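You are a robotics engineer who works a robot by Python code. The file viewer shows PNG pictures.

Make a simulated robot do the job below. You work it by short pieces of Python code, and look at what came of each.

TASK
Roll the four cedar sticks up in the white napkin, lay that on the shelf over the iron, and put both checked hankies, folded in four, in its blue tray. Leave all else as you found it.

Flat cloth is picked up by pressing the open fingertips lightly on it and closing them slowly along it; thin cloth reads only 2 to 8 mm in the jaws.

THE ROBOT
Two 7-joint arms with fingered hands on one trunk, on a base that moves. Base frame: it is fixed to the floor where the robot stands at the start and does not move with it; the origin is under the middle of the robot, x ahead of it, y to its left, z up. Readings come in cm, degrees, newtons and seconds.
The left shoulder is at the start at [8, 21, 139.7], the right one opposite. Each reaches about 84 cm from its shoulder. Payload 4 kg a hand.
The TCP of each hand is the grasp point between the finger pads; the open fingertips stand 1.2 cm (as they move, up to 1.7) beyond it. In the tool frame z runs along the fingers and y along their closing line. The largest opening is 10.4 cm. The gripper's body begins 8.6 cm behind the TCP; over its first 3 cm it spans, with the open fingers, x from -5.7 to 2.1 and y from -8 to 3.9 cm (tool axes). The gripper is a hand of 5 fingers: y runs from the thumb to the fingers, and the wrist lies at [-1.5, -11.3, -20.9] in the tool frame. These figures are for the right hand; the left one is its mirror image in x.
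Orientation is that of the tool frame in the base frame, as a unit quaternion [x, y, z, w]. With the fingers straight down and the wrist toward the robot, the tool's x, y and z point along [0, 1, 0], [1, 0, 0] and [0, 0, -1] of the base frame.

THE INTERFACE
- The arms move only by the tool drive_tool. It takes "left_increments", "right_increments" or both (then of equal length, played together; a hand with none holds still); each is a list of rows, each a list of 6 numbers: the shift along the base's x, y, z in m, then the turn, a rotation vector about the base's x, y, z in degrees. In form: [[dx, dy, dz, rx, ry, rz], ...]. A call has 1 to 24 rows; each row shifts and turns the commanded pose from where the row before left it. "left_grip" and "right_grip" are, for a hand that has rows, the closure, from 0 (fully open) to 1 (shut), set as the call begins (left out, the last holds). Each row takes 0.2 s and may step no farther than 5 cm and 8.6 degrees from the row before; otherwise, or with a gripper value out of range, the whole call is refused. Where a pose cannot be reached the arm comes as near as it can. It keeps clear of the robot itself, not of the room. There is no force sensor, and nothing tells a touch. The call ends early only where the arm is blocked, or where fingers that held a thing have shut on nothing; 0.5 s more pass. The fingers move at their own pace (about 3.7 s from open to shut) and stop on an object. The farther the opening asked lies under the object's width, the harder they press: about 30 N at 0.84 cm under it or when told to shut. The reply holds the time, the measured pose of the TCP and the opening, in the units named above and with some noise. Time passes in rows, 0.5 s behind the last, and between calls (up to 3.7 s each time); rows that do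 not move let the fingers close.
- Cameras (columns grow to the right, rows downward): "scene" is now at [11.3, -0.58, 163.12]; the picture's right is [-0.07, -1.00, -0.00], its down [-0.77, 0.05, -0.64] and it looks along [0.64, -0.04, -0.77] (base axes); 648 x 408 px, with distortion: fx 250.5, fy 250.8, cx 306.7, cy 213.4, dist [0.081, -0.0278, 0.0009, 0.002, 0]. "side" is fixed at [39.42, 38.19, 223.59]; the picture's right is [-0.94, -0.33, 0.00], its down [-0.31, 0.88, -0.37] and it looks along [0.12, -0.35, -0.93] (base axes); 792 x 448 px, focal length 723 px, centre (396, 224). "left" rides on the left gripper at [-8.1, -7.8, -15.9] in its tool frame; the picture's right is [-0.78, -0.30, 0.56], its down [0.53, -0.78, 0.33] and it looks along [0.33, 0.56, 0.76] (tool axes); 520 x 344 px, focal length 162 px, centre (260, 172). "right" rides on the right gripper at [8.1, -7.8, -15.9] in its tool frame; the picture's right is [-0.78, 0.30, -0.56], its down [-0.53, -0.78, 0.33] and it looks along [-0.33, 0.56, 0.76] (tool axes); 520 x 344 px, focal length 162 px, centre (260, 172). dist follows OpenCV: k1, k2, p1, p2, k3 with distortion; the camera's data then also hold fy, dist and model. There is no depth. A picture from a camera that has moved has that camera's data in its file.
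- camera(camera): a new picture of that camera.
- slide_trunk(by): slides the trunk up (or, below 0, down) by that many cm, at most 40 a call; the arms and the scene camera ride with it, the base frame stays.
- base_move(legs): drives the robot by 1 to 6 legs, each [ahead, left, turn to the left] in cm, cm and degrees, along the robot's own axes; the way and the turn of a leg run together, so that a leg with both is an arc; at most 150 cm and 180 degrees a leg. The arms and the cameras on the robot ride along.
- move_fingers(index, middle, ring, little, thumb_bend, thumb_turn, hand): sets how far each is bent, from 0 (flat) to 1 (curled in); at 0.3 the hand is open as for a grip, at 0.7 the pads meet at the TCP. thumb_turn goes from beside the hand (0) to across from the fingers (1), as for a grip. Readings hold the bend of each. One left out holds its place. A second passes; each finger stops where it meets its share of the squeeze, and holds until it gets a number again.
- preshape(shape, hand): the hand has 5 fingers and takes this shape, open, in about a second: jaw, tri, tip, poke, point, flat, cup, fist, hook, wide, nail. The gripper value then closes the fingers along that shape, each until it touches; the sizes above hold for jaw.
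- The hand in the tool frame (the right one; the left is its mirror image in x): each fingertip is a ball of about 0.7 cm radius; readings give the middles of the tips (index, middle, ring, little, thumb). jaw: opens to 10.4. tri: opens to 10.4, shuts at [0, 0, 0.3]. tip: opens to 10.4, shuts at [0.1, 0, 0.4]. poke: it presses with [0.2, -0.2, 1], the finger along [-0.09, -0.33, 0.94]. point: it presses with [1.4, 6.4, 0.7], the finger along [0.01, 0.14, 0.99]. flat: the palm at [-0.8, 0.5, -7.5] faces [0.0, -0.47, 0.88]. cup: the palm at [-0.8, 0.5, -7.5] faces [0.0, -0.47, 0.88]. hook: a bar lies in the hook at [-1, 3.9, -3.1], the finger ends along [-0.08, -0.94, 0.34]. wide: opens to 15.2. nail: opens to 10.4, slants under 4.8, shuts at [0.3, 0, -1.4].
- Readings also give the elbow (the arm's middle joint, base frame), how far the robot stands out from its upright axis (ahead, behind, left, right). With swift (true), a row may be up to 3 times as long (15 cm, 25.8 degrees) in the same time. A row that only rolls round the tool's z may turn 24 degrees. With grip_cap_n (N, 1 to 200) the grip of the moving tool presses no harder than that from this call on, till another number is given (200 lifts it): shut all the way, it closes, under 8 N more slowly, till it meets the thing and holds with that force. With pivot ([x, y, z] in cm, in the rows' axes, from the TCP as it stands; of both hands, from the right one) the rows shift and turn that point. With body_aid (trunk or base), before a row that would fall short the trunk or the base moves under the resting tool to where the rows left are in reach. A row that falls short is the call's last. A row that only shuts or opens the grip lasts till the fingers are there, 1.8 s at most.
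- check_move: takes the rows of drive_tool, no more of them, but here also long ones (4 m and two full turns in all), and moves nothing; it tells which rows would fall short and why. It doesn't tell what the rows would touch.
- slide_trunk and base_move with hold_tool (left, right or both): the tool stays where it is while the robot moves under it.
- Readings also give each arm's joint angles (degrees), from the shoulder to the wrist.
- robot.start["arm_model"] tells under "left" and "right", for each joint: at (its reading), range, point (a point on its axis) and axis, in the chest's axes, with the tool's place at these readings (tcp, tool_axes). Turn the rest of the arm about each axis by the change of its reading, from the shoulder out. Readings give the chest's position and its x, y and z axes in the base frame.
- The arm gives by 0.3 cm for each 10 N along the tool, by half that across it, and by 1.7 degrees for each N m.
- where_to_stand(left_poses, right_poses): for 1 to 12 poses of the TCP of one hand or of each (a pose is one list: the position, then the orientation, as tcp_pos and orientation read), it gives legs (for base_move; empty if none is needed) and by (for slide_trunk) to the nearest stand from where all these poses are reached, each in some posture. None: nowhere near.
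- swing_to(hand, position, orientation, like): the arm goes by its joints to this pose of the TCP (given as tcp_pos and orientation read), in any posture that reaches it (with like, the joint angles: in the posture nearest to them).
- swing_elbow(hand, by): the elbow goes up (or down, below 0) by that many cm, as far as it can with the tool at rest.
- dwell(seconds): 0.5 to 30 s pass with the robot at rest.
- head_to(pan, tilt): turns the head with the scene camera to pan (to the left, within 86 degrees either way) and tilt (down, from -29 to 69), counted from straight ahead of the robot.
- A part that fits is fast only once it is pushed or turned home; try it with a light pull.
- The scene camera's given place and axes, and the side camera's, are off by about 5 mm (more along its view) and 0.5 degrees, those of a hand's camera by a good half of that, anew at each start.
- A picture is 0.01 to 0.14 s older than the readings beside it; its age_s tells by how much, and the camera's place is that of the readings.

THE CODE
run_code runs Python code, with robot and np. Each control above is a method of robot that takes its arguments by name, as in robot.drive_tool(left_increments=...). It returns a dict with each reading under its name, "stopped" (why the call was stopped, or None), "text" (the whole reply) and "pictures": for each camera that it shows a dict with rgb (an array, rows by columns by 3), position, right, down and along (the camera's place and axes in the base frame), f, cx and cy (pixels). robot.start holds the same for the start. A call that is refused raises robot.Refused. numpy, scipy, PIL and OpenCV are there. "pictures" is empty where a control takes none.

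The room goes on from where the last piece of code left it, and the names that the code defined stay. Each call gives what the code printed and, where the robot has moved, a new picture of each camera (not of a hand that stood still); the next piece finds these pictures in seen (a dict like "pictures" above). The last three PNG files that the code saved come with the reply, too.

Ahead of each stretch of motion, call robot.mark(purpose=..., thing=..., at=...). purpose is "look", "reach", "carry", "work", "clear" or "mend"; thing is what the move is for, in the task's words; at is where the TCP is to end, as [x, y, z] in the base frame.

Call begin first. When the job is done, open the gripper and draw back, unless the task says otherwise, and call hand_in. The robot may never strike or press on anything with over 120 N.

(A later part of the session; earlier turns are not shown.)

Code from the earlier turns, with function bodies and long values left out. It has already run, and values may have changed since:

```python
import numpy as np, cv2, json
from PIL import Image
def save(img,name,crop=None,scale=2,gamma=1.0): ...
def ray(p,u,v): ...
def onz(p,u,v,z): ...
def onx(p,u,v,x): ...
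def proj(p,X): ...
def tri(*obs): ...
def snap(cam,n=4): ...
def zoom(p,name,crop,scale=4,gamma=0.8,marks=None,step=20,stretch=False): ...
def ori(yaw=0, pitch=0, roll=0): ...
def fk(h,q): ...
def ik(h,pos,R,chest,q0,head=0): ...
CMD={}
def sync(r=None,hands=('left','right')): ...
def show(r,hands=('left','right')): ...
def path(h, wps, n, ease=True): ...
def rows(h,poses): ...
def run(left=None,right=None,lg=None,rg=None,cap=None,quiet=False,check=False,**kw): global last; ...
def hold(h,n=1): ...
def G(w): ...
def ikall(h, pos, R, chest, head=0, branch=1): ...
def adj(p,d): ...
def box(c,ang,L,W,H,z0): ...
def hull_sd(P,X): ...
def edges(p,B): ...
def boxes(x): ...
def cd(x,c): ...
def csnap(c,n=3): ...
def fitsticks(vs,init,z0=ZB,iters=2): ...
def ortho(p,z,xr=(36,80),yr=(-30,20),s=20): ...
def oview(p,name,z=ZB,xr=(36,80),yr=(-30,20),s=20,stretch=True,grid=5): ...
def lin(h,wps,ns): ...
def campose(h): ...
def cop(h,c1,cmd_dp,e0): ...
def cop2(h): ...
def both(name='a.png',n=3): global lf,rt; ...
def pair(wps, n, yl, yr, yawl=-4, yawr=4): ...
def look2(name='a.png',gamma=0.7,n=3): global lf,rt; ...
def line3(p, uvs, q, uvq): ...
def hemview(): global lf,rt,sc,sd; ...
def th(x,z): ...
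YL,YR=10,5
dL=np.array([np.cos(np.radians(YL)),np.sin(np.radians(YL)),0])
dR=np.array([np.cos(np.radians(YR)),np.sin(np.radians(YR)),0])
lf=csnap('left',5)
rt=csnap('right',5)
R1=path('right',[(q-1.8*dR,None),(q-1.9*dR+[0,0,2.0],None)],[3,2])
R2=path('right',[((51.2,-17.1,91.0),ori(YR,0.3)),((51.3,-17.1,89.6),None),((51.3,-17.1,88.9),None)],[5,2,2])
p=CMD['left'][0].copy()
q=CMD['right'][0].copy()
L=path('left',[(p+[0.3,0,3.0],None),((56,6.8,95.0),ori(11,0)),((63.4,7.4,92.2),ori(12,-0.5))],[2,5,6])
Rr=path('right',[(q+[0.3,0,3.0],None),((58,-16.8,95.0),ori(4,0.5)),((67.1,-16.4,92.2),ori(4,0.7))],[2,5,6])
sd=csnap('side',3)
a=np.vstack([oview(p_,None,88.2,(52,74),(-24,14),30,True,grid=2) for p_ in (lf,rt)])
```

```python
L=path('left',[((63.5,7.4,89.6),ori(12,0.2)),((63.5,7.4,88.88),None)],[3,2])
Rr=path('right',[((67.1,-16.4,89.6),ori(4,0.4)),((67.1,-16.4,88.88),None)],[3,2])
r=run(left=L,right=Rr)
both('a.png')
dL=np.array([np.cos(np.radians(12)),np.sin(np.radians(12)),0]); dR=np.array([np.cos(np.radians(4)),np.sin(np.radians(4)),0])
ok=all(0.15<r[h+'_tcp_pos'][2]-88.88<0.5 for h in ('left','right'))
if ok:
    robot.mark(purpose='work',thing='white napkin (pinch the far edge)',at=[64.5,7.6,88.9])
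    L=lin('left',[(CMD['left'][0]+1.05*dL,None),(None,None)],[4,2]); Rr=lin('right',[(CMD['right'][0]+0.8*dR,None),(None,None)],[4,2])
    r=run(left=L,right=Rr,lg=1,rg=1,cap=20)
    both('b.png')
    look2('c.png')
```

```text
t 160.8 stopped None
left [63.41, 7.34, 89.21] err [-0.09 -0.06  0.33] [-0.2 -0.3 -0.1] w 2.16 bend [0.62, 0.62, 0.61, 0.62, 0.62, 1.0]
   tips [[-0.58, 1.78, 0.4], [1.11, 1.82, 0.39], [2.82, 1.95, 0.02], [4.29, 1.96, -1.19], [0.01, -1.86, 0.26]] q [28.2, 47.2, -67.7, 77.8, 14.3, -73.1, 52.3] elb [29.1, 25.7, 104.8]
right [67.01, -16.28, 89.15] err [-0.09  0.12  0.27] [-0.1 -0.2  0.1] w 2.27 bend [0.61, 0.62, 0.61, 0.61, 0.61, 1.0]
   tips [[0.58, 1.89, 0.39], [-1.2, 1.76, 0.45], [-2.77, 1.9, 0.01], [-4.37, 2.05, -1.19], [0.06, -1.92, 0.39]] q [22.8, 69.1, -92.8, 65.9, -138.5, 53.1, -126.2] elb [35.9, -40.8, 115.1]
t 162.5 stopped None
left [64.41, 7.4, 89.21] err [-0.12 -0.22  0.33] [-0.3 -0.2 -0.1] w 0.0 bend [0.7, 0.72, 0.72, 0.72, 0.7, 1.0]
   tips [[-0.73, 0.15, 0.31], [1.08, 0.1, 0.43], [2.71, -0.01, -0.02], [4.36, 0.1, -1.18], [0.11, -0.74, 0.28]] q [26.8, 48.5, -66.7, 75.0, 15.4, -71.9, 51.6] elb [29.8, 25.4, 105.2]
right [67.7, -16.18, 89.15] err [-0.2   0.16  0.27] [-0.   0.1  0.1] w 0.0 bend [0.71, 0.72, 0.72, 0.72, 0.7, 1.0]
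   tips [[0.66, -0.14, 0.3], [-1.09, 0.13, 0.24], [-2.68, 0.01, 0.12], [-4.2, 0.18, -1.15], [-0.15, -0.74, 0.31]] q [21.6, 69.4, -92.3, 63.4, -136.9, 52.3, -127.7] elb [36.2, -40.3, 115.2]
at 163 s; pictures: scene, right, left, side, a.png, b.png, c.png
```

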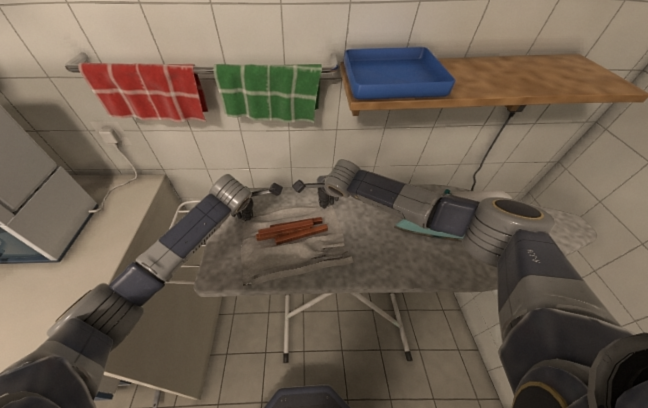

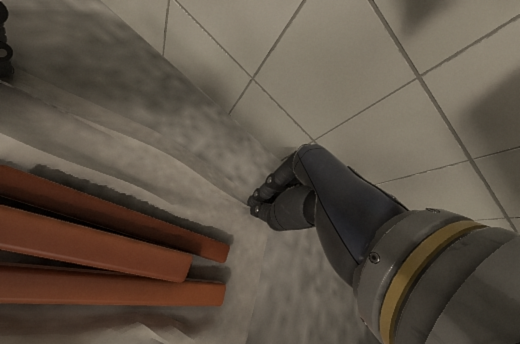

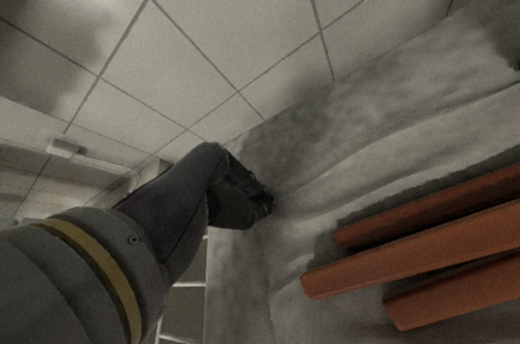

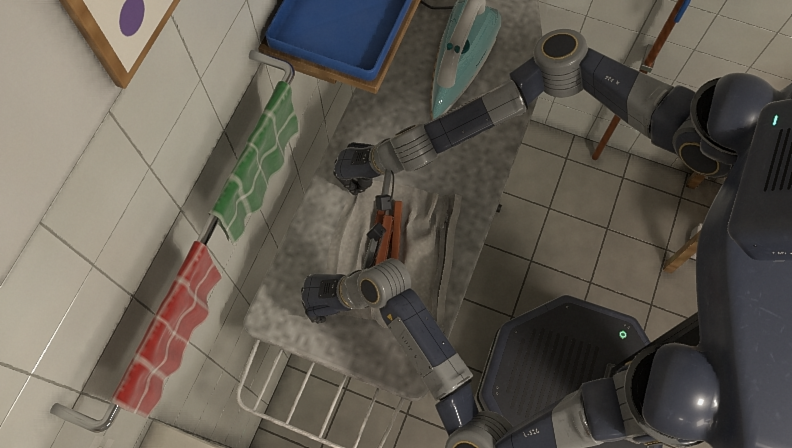

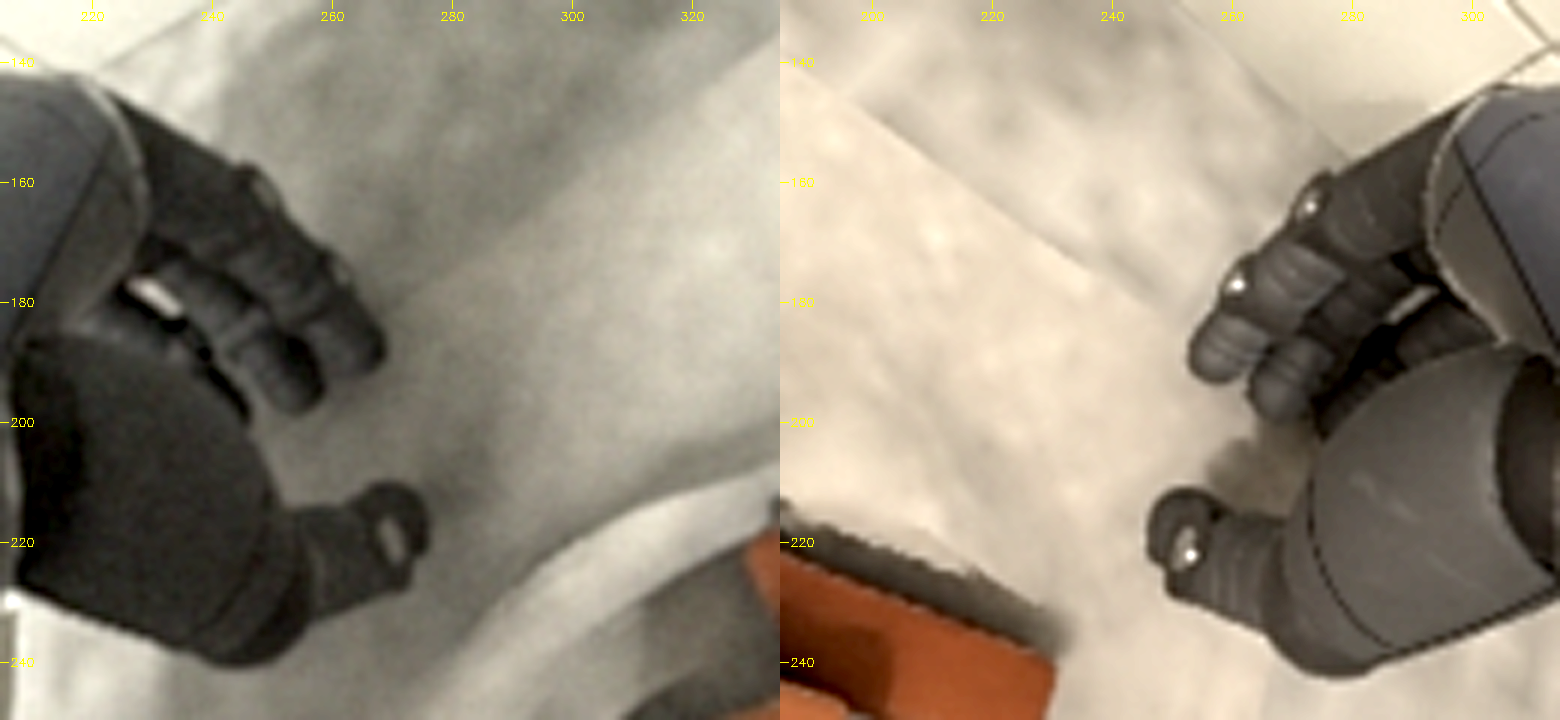

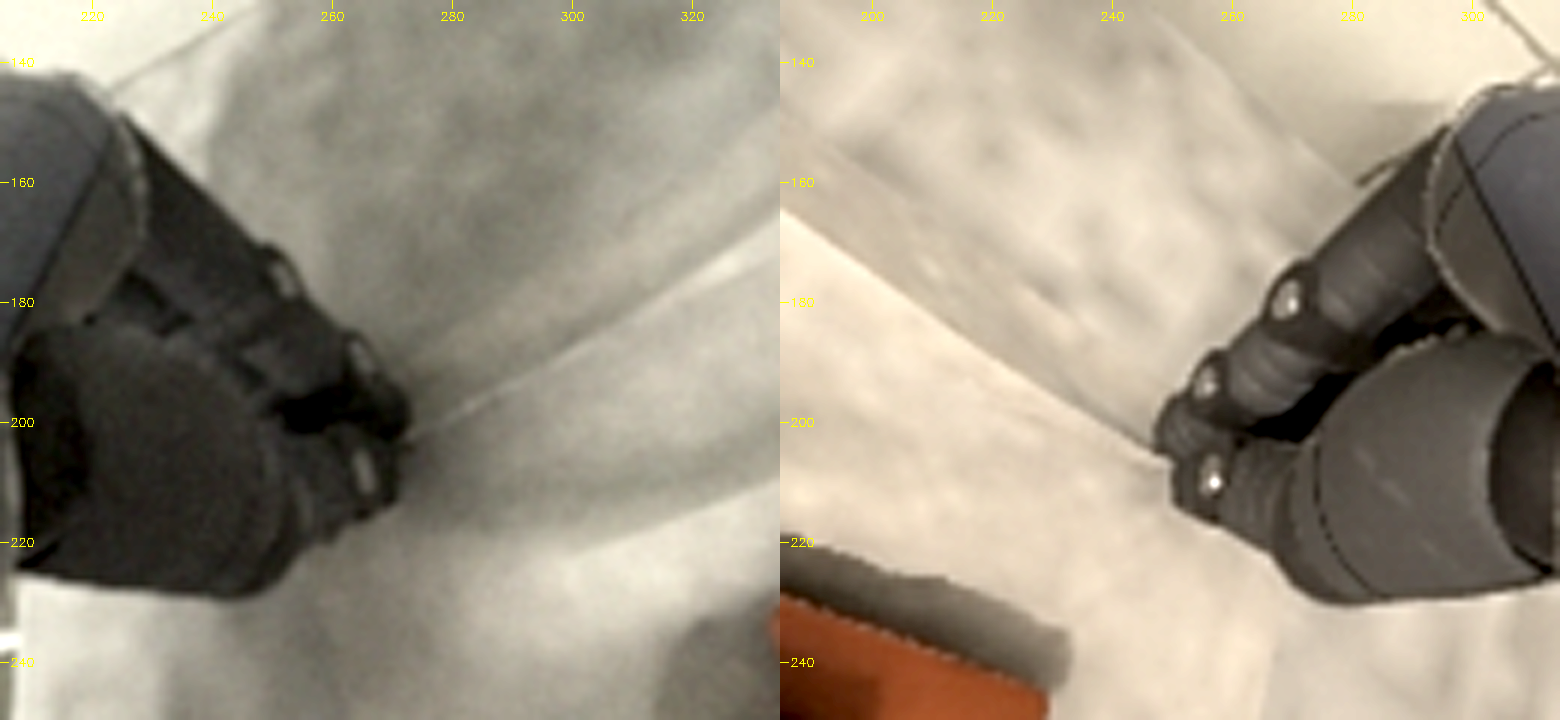

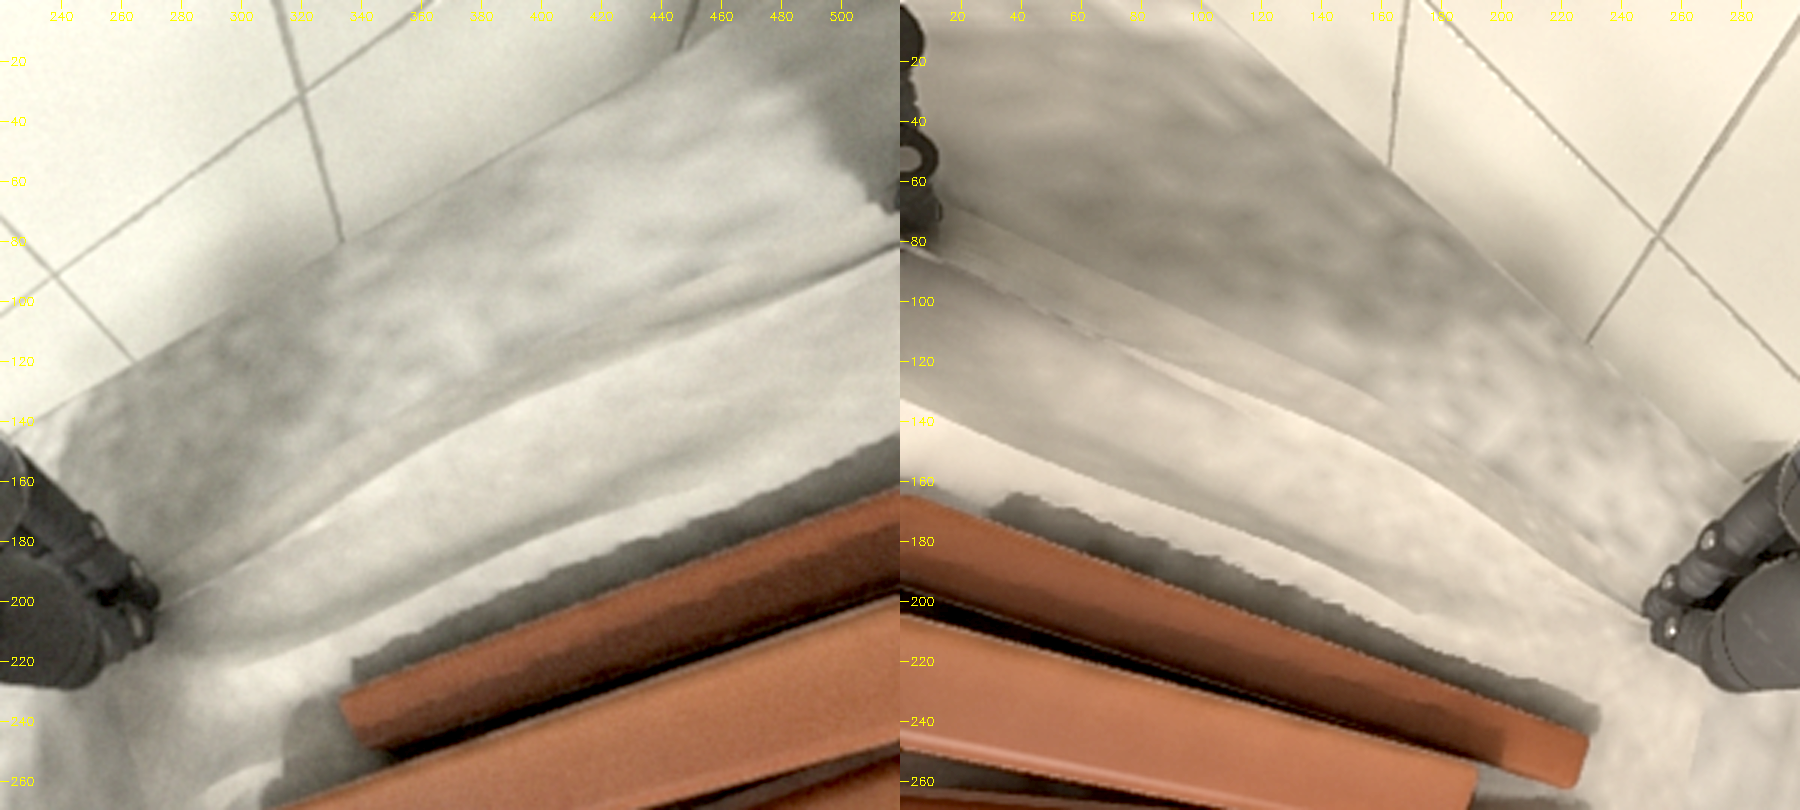

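```python
robot.mark(purpose='work',thing='white napkin (fold the far flap over the sticks)',at=[53.5,5.9,92])
L=path('left',[((65.0,7.7,92.3),ori(11,3))],4); Rr=path('right',[((67.7,-16.4,92.3),ori(5,3))],4)
r=run(left=L,right=Rr)
look2('a.png')
sd=csnap('side',3); oview(sd,'b.png',88.2,(34,76),(-30,20),18,True)
sc=csnap('scene',3); zoom(sc,'c.png',(220,170,380,300),7,stretch=True)
```

```text
t 164.0 stopped None
left [64.94, 7.63, 92.31] err [-0.06 -0.07  0.01] [0.2 0.1 0.1] w 0.0 bend [0.7, 0.71, 0.72, 0.72, 0.7, 1.0]
   tips [[-0.62, 0.1, 0.42], [1.24, 0.12, 0.41], [2.71, -0.01, -0.02], [4.36, 0.1, -1.18], [0.25, -0.66, 0.26]] q [27.5, 50.0, -65.7, 79.1, 14.7, -74.6, 50.7] elb [30.1, 25.9, 105.8]
right [67.62, -16.34, 92.25] err [-0.08  0.06 -0.05] [-0.1 -0.   0. ] w 0.0 bend [0.71, 0.71, 0.71, 0.71, 0.7, 1.0]
   tips [[0.61, 0.0, 0.29], [-1.09, 0.38, 0.46], [-2.71, 0.39, 0.11], [-4.24, 0.53, -1.23], [-0.28, -0.62, 0.24]] q [24.6, 71.9, -92.2, 69.9, -138.3, 54.2, -125.8] elb [35.9, -41.8, 116.4]
at 167 s; pictures: scene, right, left, side, a.png, b.png, c.png
```

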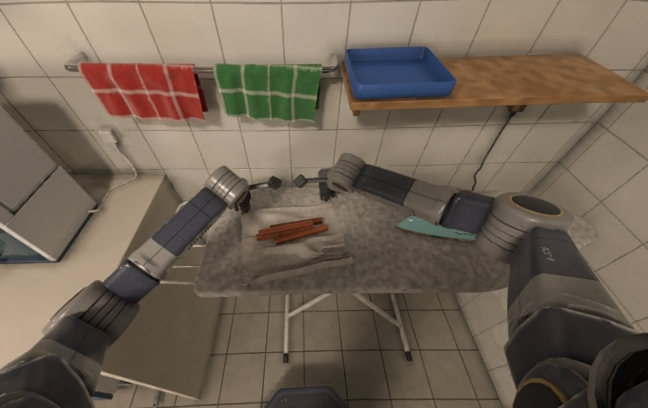

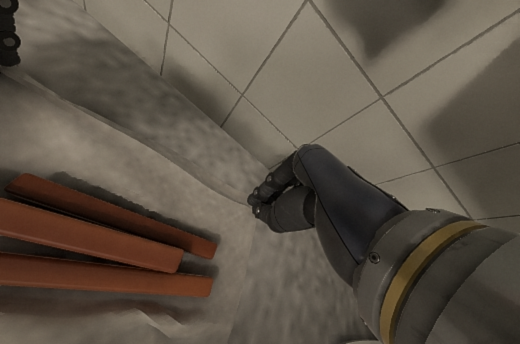

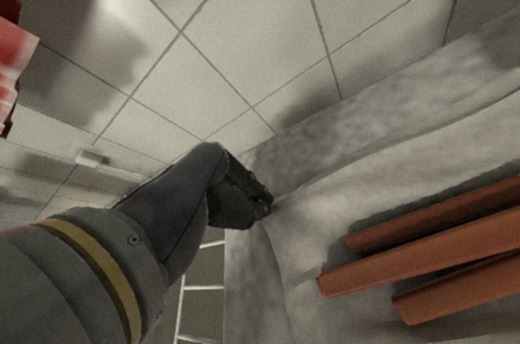

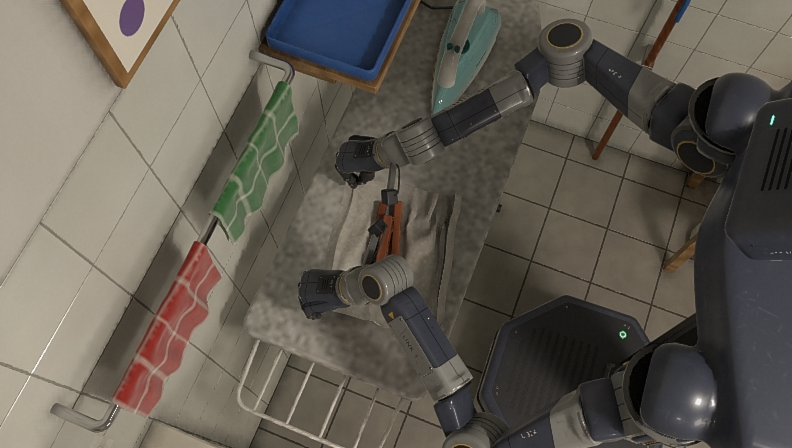

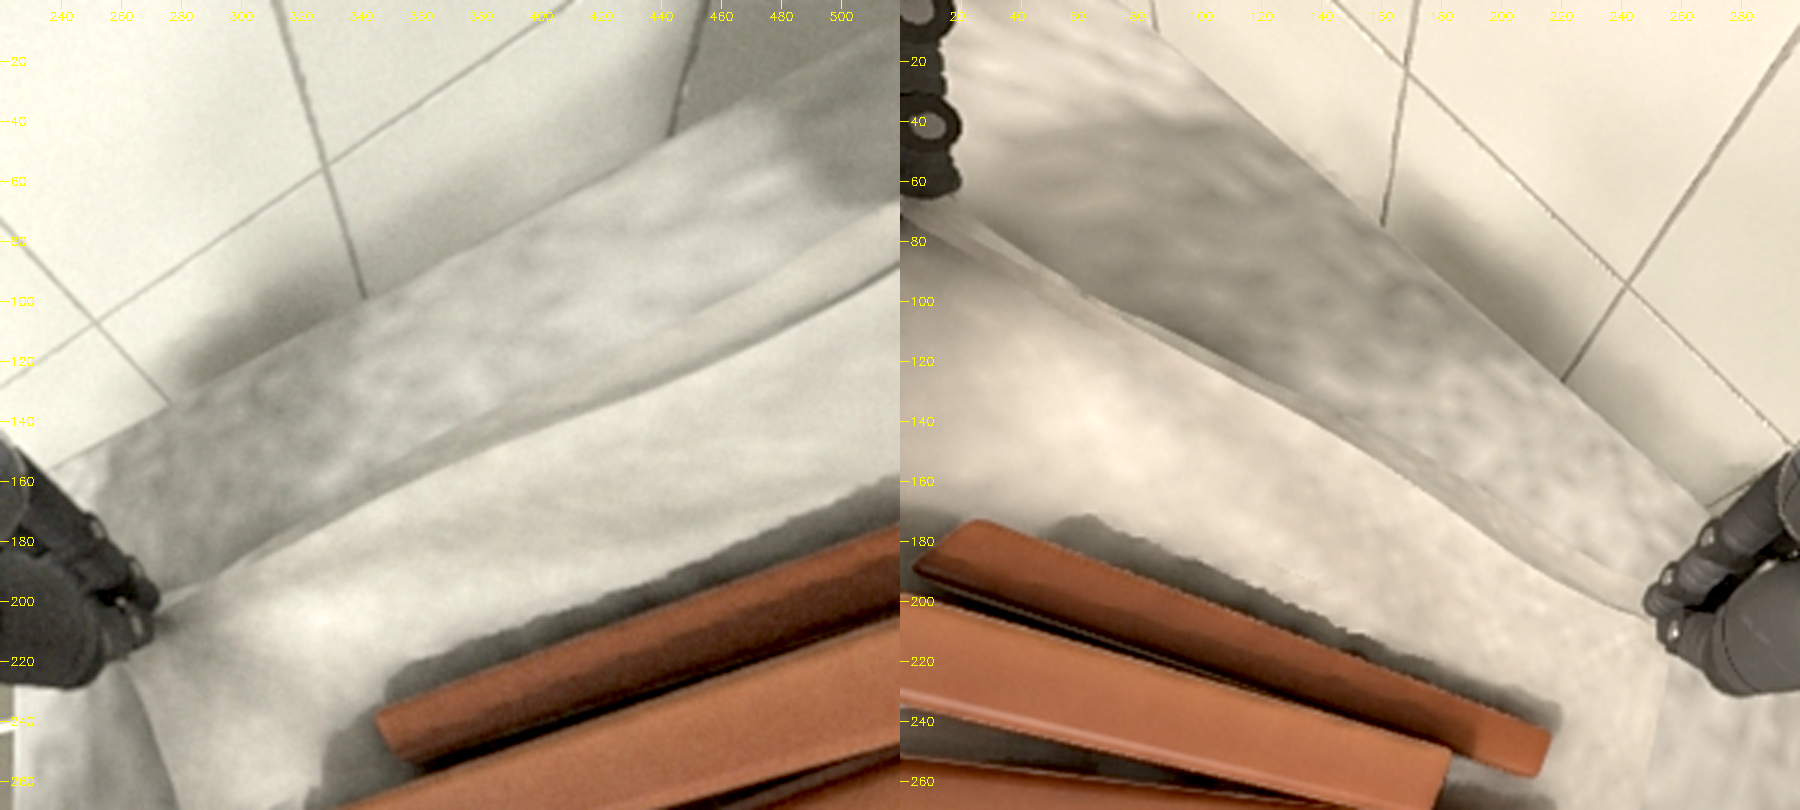

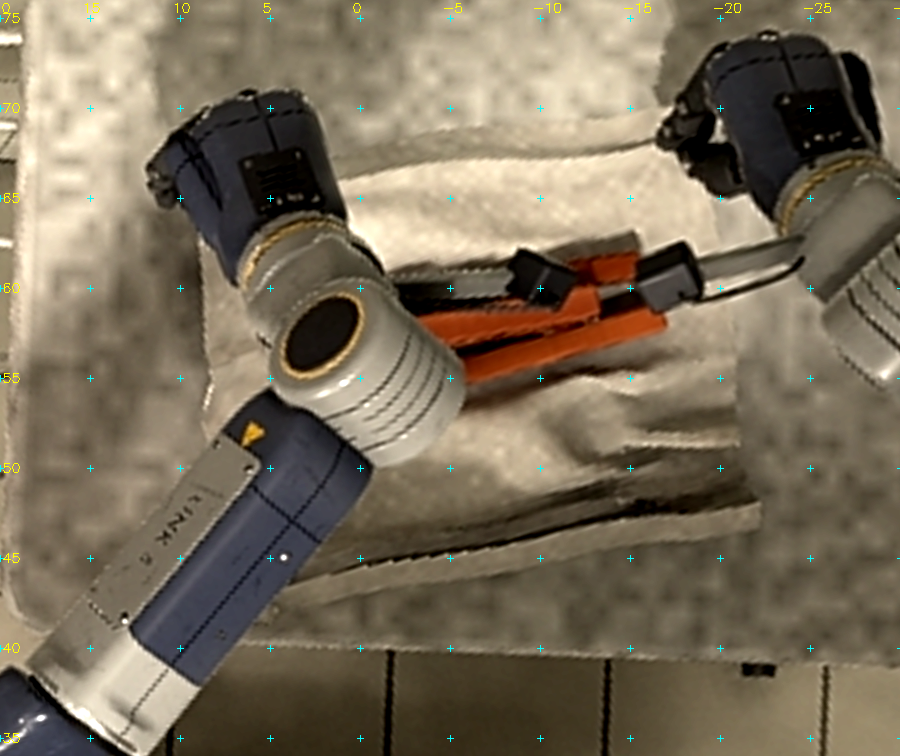

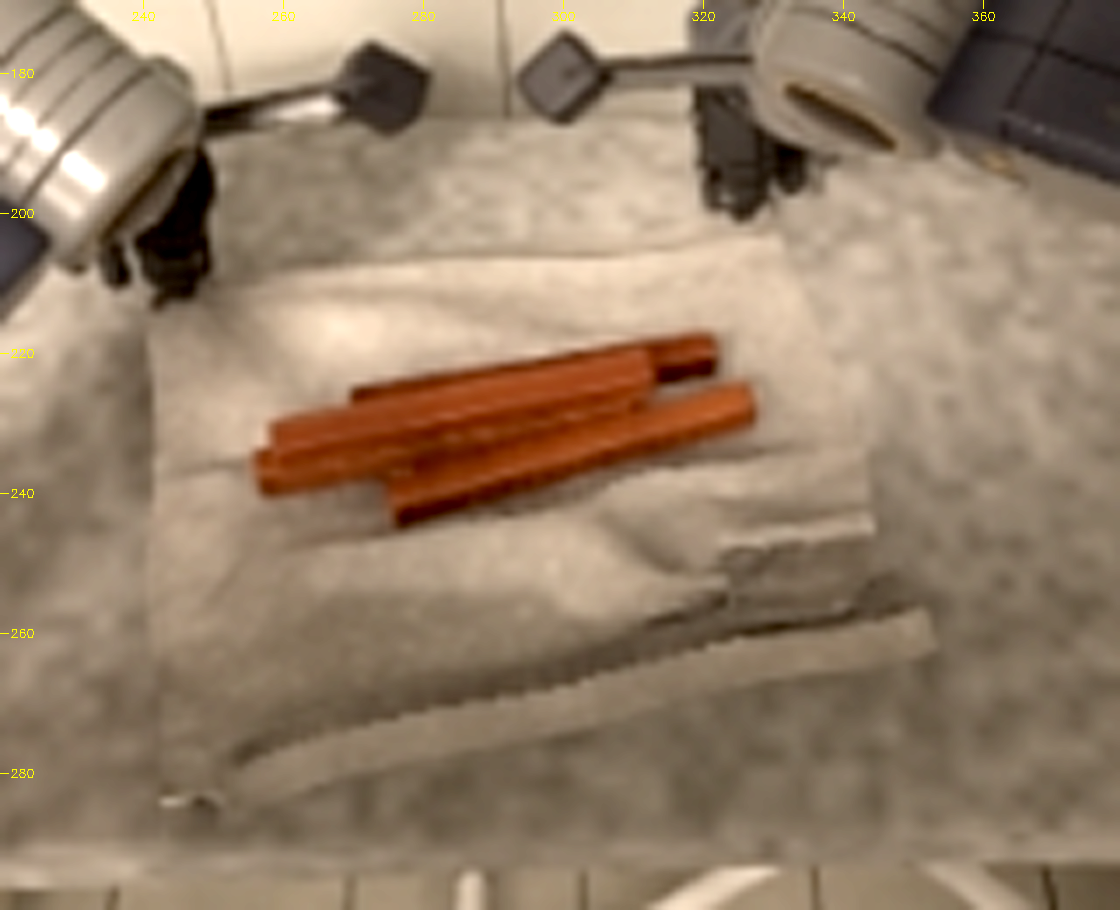

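```python
rt=csnap('right',6); sc=csnap('scene',8); lf=csnap('left',5); sd=csnap('side',6)
zoom(rt,'a.png',(180,150,310,280),8,stretch=True,marks=[(67.7,-16.3,89.0),(67.7,-19.3,89.0),(62,-20.0,88.2),(55,-20.8,88.2),(67.7,-19.3,91.5),(69.3,-19.1,88.2)])
zoom(sc,'b.png',(295,175,355,235),16,stretch=True,marks=[(67.7,-19.3,89.0),(62,-20.0,88.2),(55,-20.8,88.2),(67.7,-19.3,91.5),(67.62,-16.34,91.2)])
zoom(sd,'c.png',(320,145,400,225),12,stretch=True,marks=[(67.7,-19.3,89.0),(62,-20.0,88.2),(55,-20.8,88.2),(67.7,-19.3,91.5),(67.62,-16.34,91.2)])
```

```text
at 167 s; pictures: a.png, b.png, c.png
```

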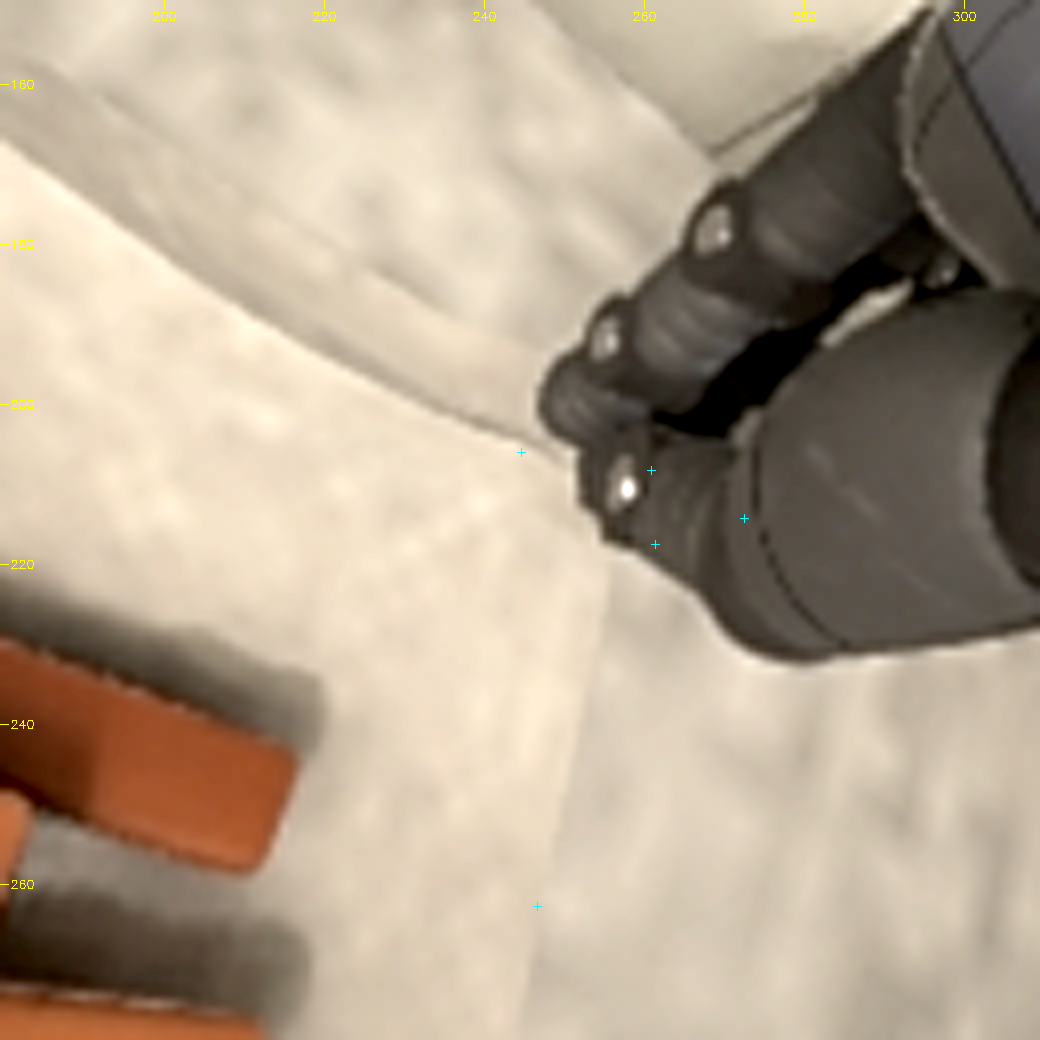

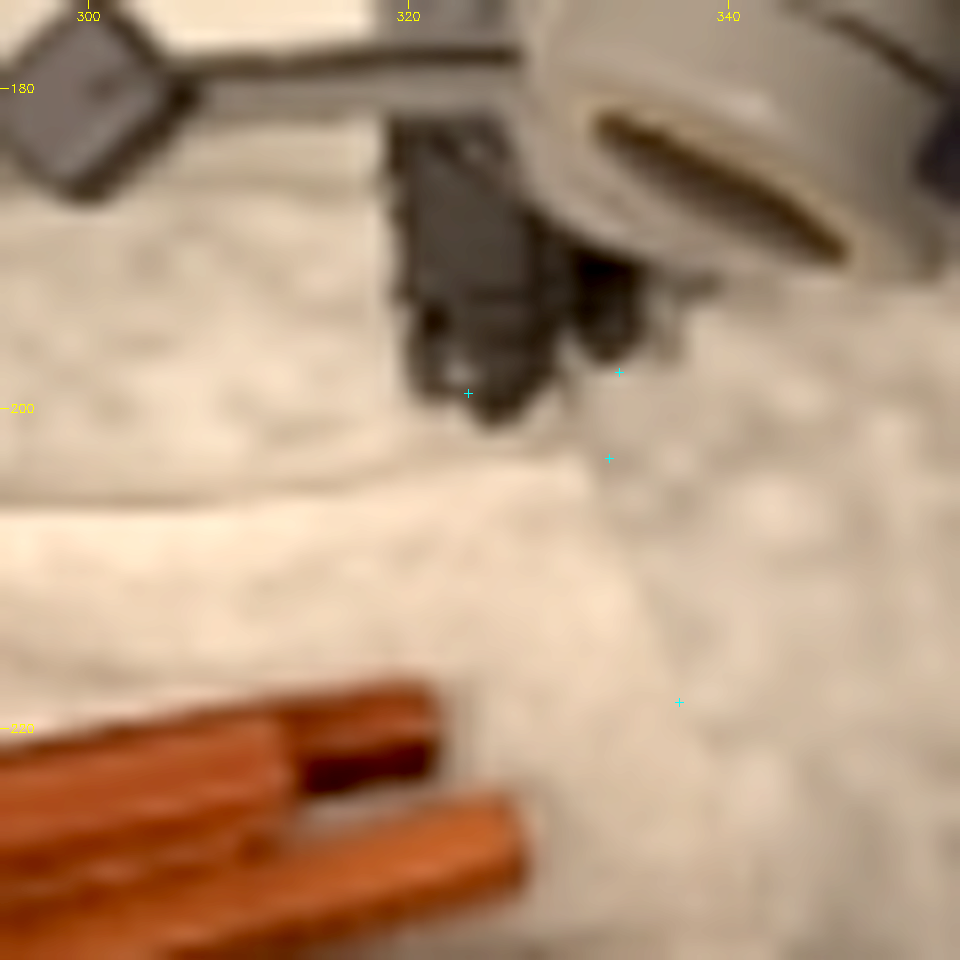

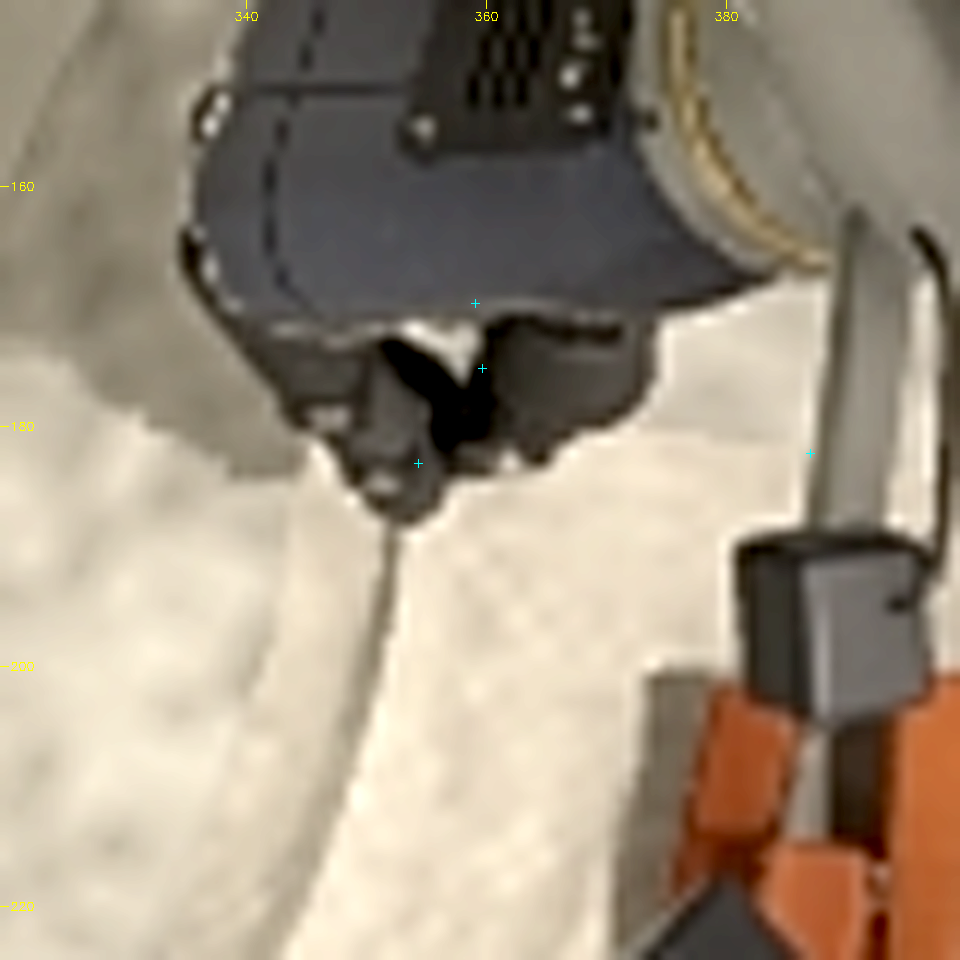

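```python
print([np.round(onz(rt,u,v,88.25),2) for u,v in ((246,194),(235,187),(220,178),(200,165))])
print([np.round(onz(rt,u,v,88.9),2) for u,v in ((249,206),(240,203),(220,193),(200,181))])
print([np.round(onz(rt,u,v,88.2),2) for u,v in ((255.5,222),(252,240),(248,255))])
print('side',[np.round(onz(sd,u,v,88.25),2) for u,v in ((343.7,186),(342.5,195),(340.5,205))],[np.round(onz(sd,u,v,88.9),2) for u,v in ((352.7,190),(351.5,200),(348,210))])
a=np.vstack([oview(p_,None,88.3,(60,74),(-24,0),45,True,grid=2) for p_ in (sd,rt)]); Image.fromarray(a).save('c.png')
```

```text
[array([ 69.77, -15.98,  88.25]), array([ 69.65, -14.04,  88.25]), array([ 69.43, -11.59,  88.25]), array([69.27, -8.5 , 88.25])]
[array([ 68.12, -16.91,  88.9 ]), array([ 67.72, -15.54,  88.9 ]), array([ 67.29, -12.55,  88.9 ]), array([67.11, -9.7 , 88.9 ])]
[array([ 67.03, -19.09,  88.2 ]), array([ 64.67, -19.58,  88.2 ]), array([ 62.83, -19.79,  88.2 ])]
side [array([ 70.08, -16.24,  88.25]), array([ 69.59, -14.27,  88.25]), array([ 69.18, -12.07,  88.25])] [array([ 67.89, -15.74,  88.9 ]), array([ 67.34, -13.59,  88.9 ]), array([ 67.22, -11.3 ,  88.9 ])]
at 167 s; pictures: c.png
```

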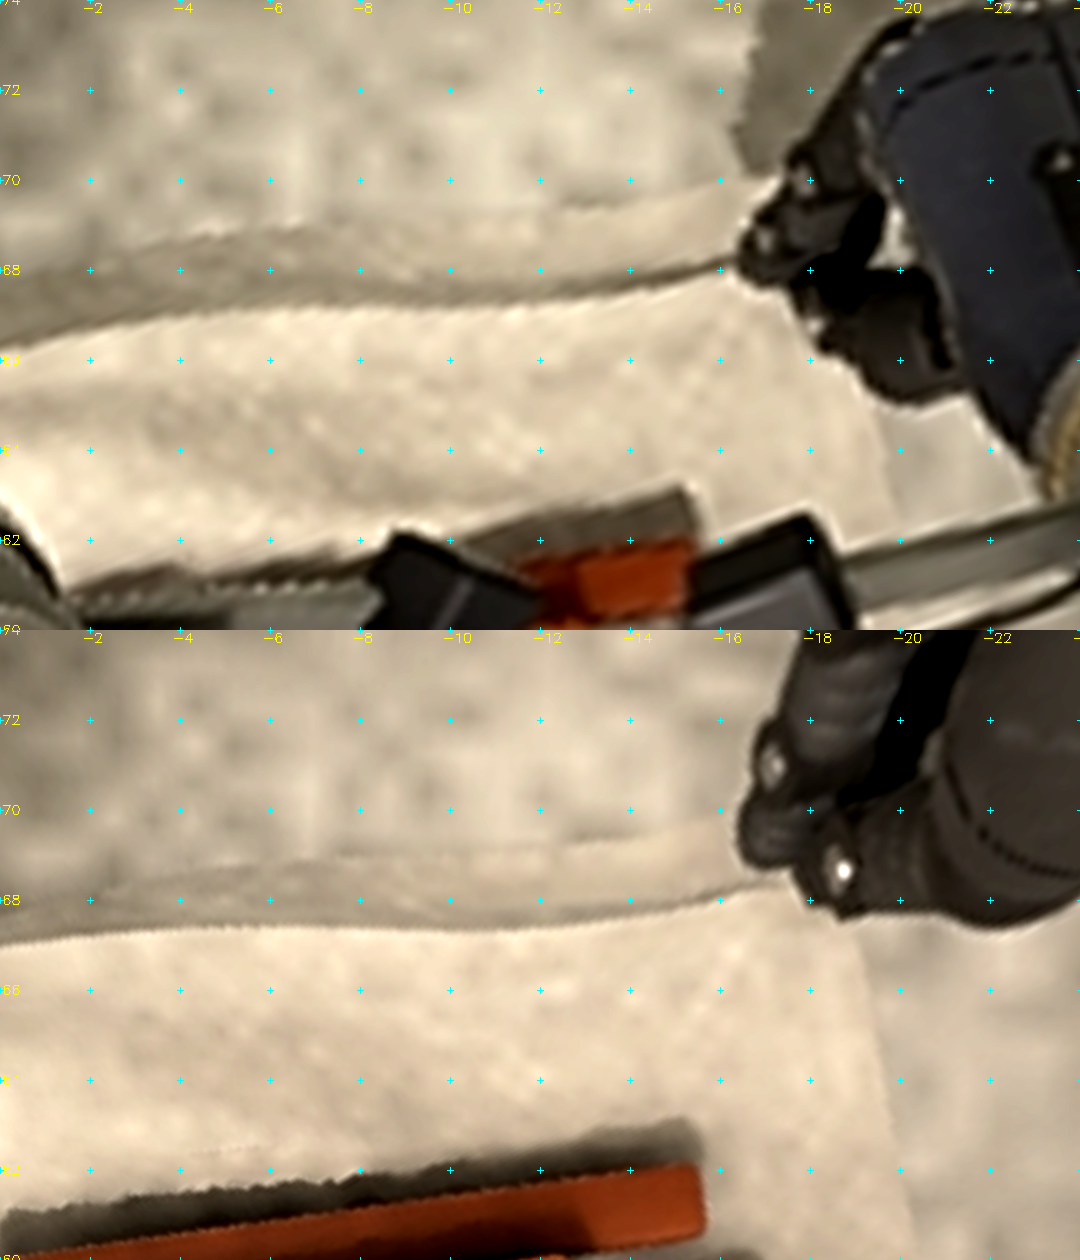

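```python
robot.mark(purpose='mend',thing='white napkin (pinch the far right corner again)',at=[67.4,-15.9,88.9])
Rr=path('right',[((67.5,-16.0,91.3),ori(6,-0.3)),((67.5,-16.0,89.6),None),((67.5,-16.0,88.87),None)],[5,2,2])
r=run(right=Rr,rg=G(3.5))
rt=csnap('right',3); zoom(rt,'a.png',(185,130,315,250),6,stretch=True)
print(r['right_gripper_width'])
```

```text
t 169.6 stopped None
right [67.5, -15.93, 89.14] err [0.   0.07 0.27] [ 0.  -0.3  0. ] w 3.51 bend [0.57, 0.57, 0.56, 0.57, 0.56, 1.0]
   tips [[0.62, 2.43, 0.41], [-1.12, 2.43, 0.47], [-2.67, 2.52, 0.07], [-4.29, 2.68, -1.28], [0.02, -2.56, 0.29]] q [22.0, 70.0, -93.2, 64.1, -135.4, 51.5, -129.2] elb [36.2, -40.6, 115.5]
3.51
at 170 s; pictures: scene, right, side, a.png
```

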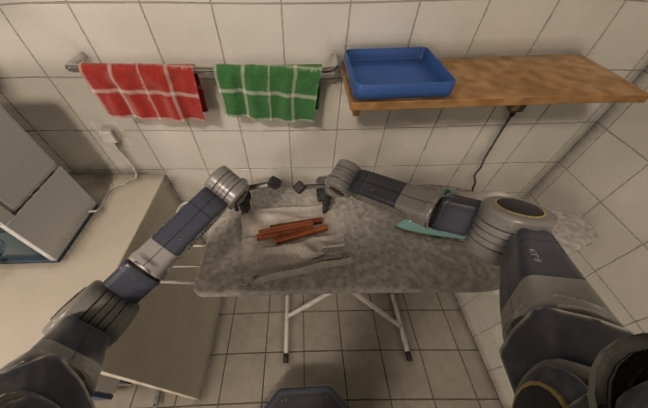

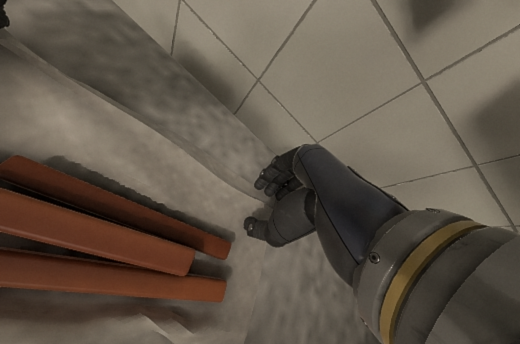

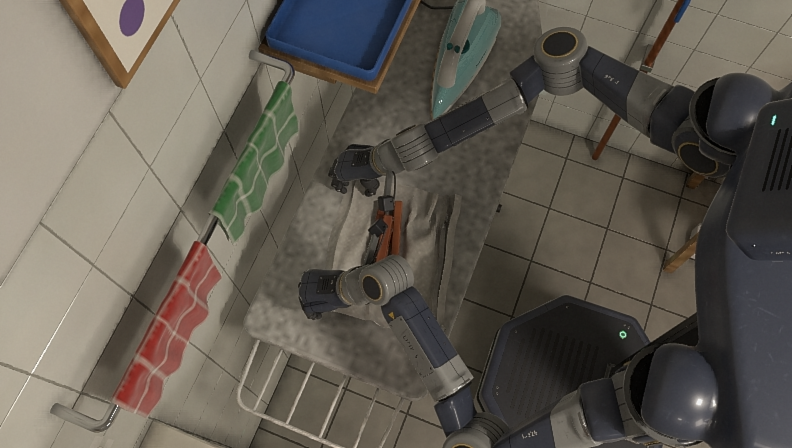

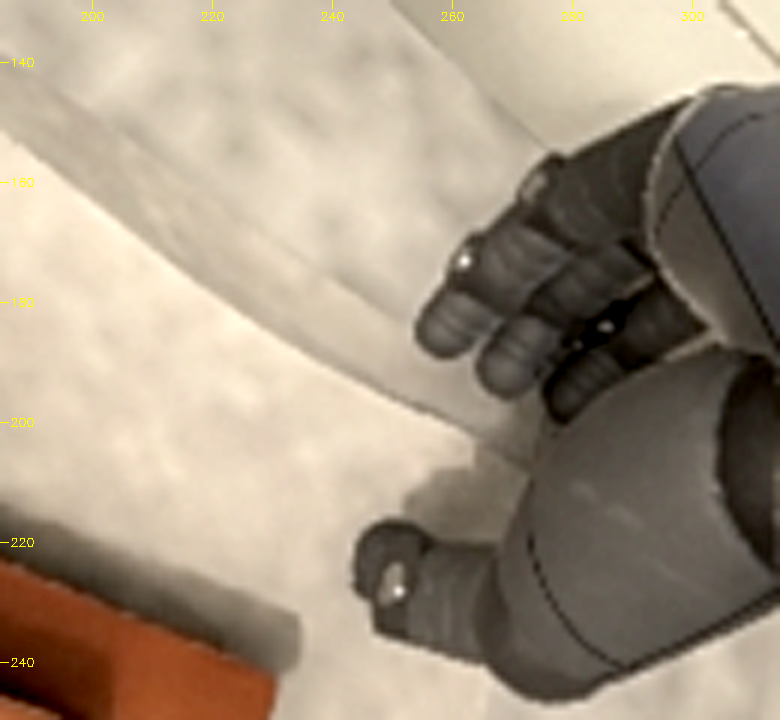

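```python
Rr=lin('right',[(CMD['right'][0]-0.4*dR,None),(None,None)],[6,2])
r=run(right=Rr,rg=1,cap=20)
rt=csnap('right',3); zoom(rt,'a.png',(185,130,315,250),6,stretch=True)
```

```text
t 173.1 stopped None
right [67.22, -15.88, 89.14] err [0.12 0.15 0.27] [ 0.1 -0.1 -0. ] w 0.0 bend [0.7, 0.72, 0.72, 0.72, 0.7, 1.0]
   tips [[0.67, 0.38, 0.4], [-1.02, 0.03, 0.39], [-2.66, -0.04, 0.0], [-4.21, 0.12, -1.2], [-0.03, -0.89, 0.31]] q [22.4, 70.0, -93.3, 65.0, -135.5, 51.9, -128.9] elb [36.2, -40.7, 115.5]
at 173 s; pictures: scene, right, side, a.png
```

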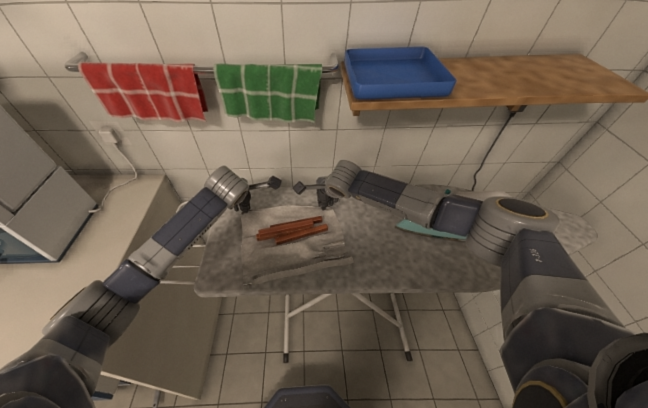

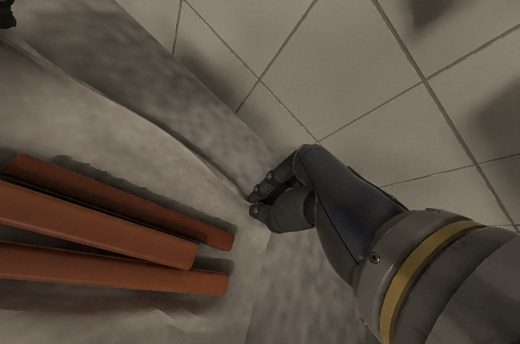

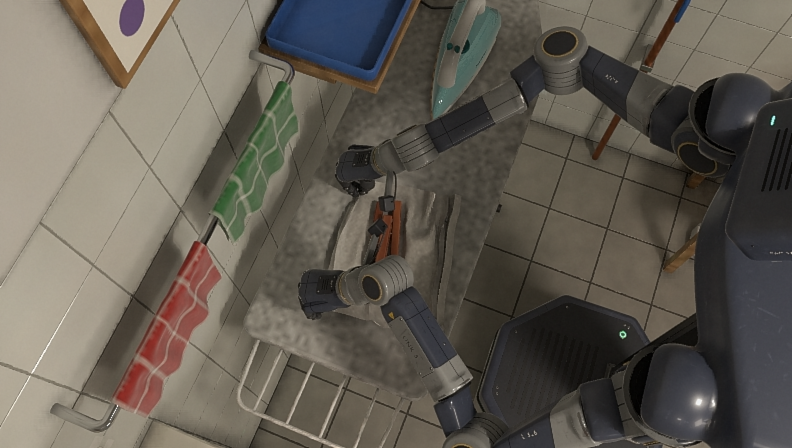

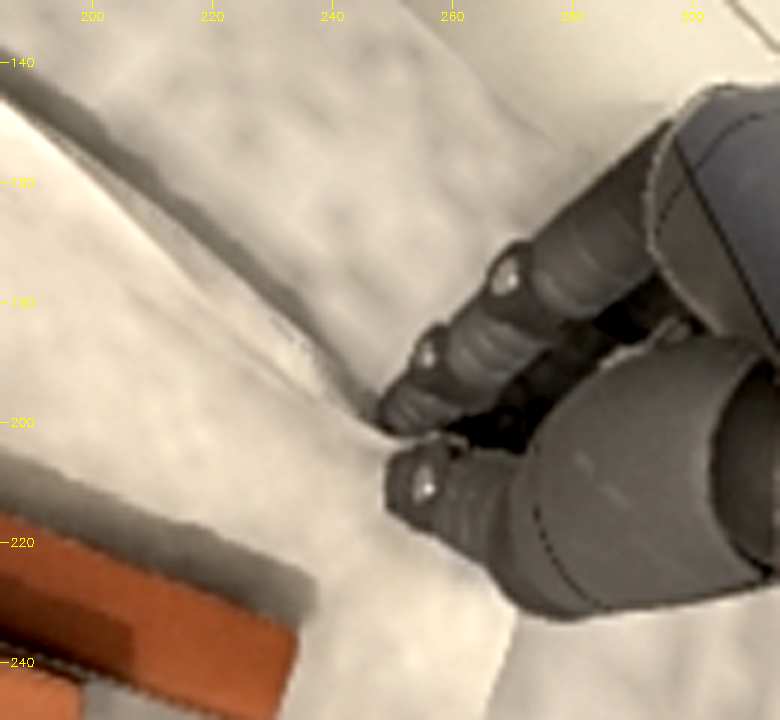

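```python
robot.mark(purpose='work',thing='white napkin (fold the far flap over the sticks)',at=[57.3,-17.5,91.6])
Rr=path('right',[((66.0,-16.2,92.3),ori(7,4)),((62.5,-16.7,94.2),ori(8,12))],[4,4])
L=path('left',[((64.2,7.6,93.1),ori(10.5,5)),((59.5,6.9,94.7),ori(10,12))],[4,4])
r=run(left=L,right=Rr)
lf=csnap('left',3); rt=csnap('right',3)
zoom(lf,'_l.png',(220,80,520,344),3,stretch=True,gamma=.7); zoom(rt,'_r.png',(0,80,300,344),3,stretch=True,gamma=.7)
Image.fromarray(np.hstack([np.array(Image.open('_l.png')),np.array(Image.open('_r.png'))])).save('a.png')
import os; os.remove('_l.png'); os.remove('_r.png')
sd=csnap('side',3); oview(sd,'b.png',88.2,(34,76),(-30,20),18,True)
sc=csnap('scene',3); zoom(sc,'c.png',(220,170,380,300),7,stretch=True)
```

```text
t 175.2 stopped None
left [59.38, 6.78, 94.71] err [-0.12 -0.12  0.01] [-0.3  0.1  0.3] w 0.0 bend [0.7, 0.71, 0.72, 0.72, 0.7, 1.0]
   tips [[-0.57, 0.09, 0.42], [1.24, 0.12, 0.41], [2.71, -0.01, -0.02], [4.36, 0.1, -1.18], [0.25, -0.66, 0.26]] q [37.3, 41.6, -74.7, 98.6, 1.5, -78.3, 55.7] elb [25.4, 27.3, 103.0]
right [62.33, -16.62, 94.11] err [-0.17  0.08 -0.09] [-0.1  0.3  0.1] w 0.0 bend [0.7, 0.72, 0.72, 0.72, 0.7, 1.0]
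   tips [[0.67, 0.38, 0.4], [-1.02, 0.03, 0.39], [-2.66, -0.04, 0.0], [-4.21, 0.12, -1.2], [-0.03, -0.89, 0.31]] q [36.3, 67.9, -96.4, 90.6, -155.2, 55.8, -115.9] elb [32.1, -46.2, 114.6]
at 175 s; pictures: scene, right, left, side, a.png, b.png, c.png
```

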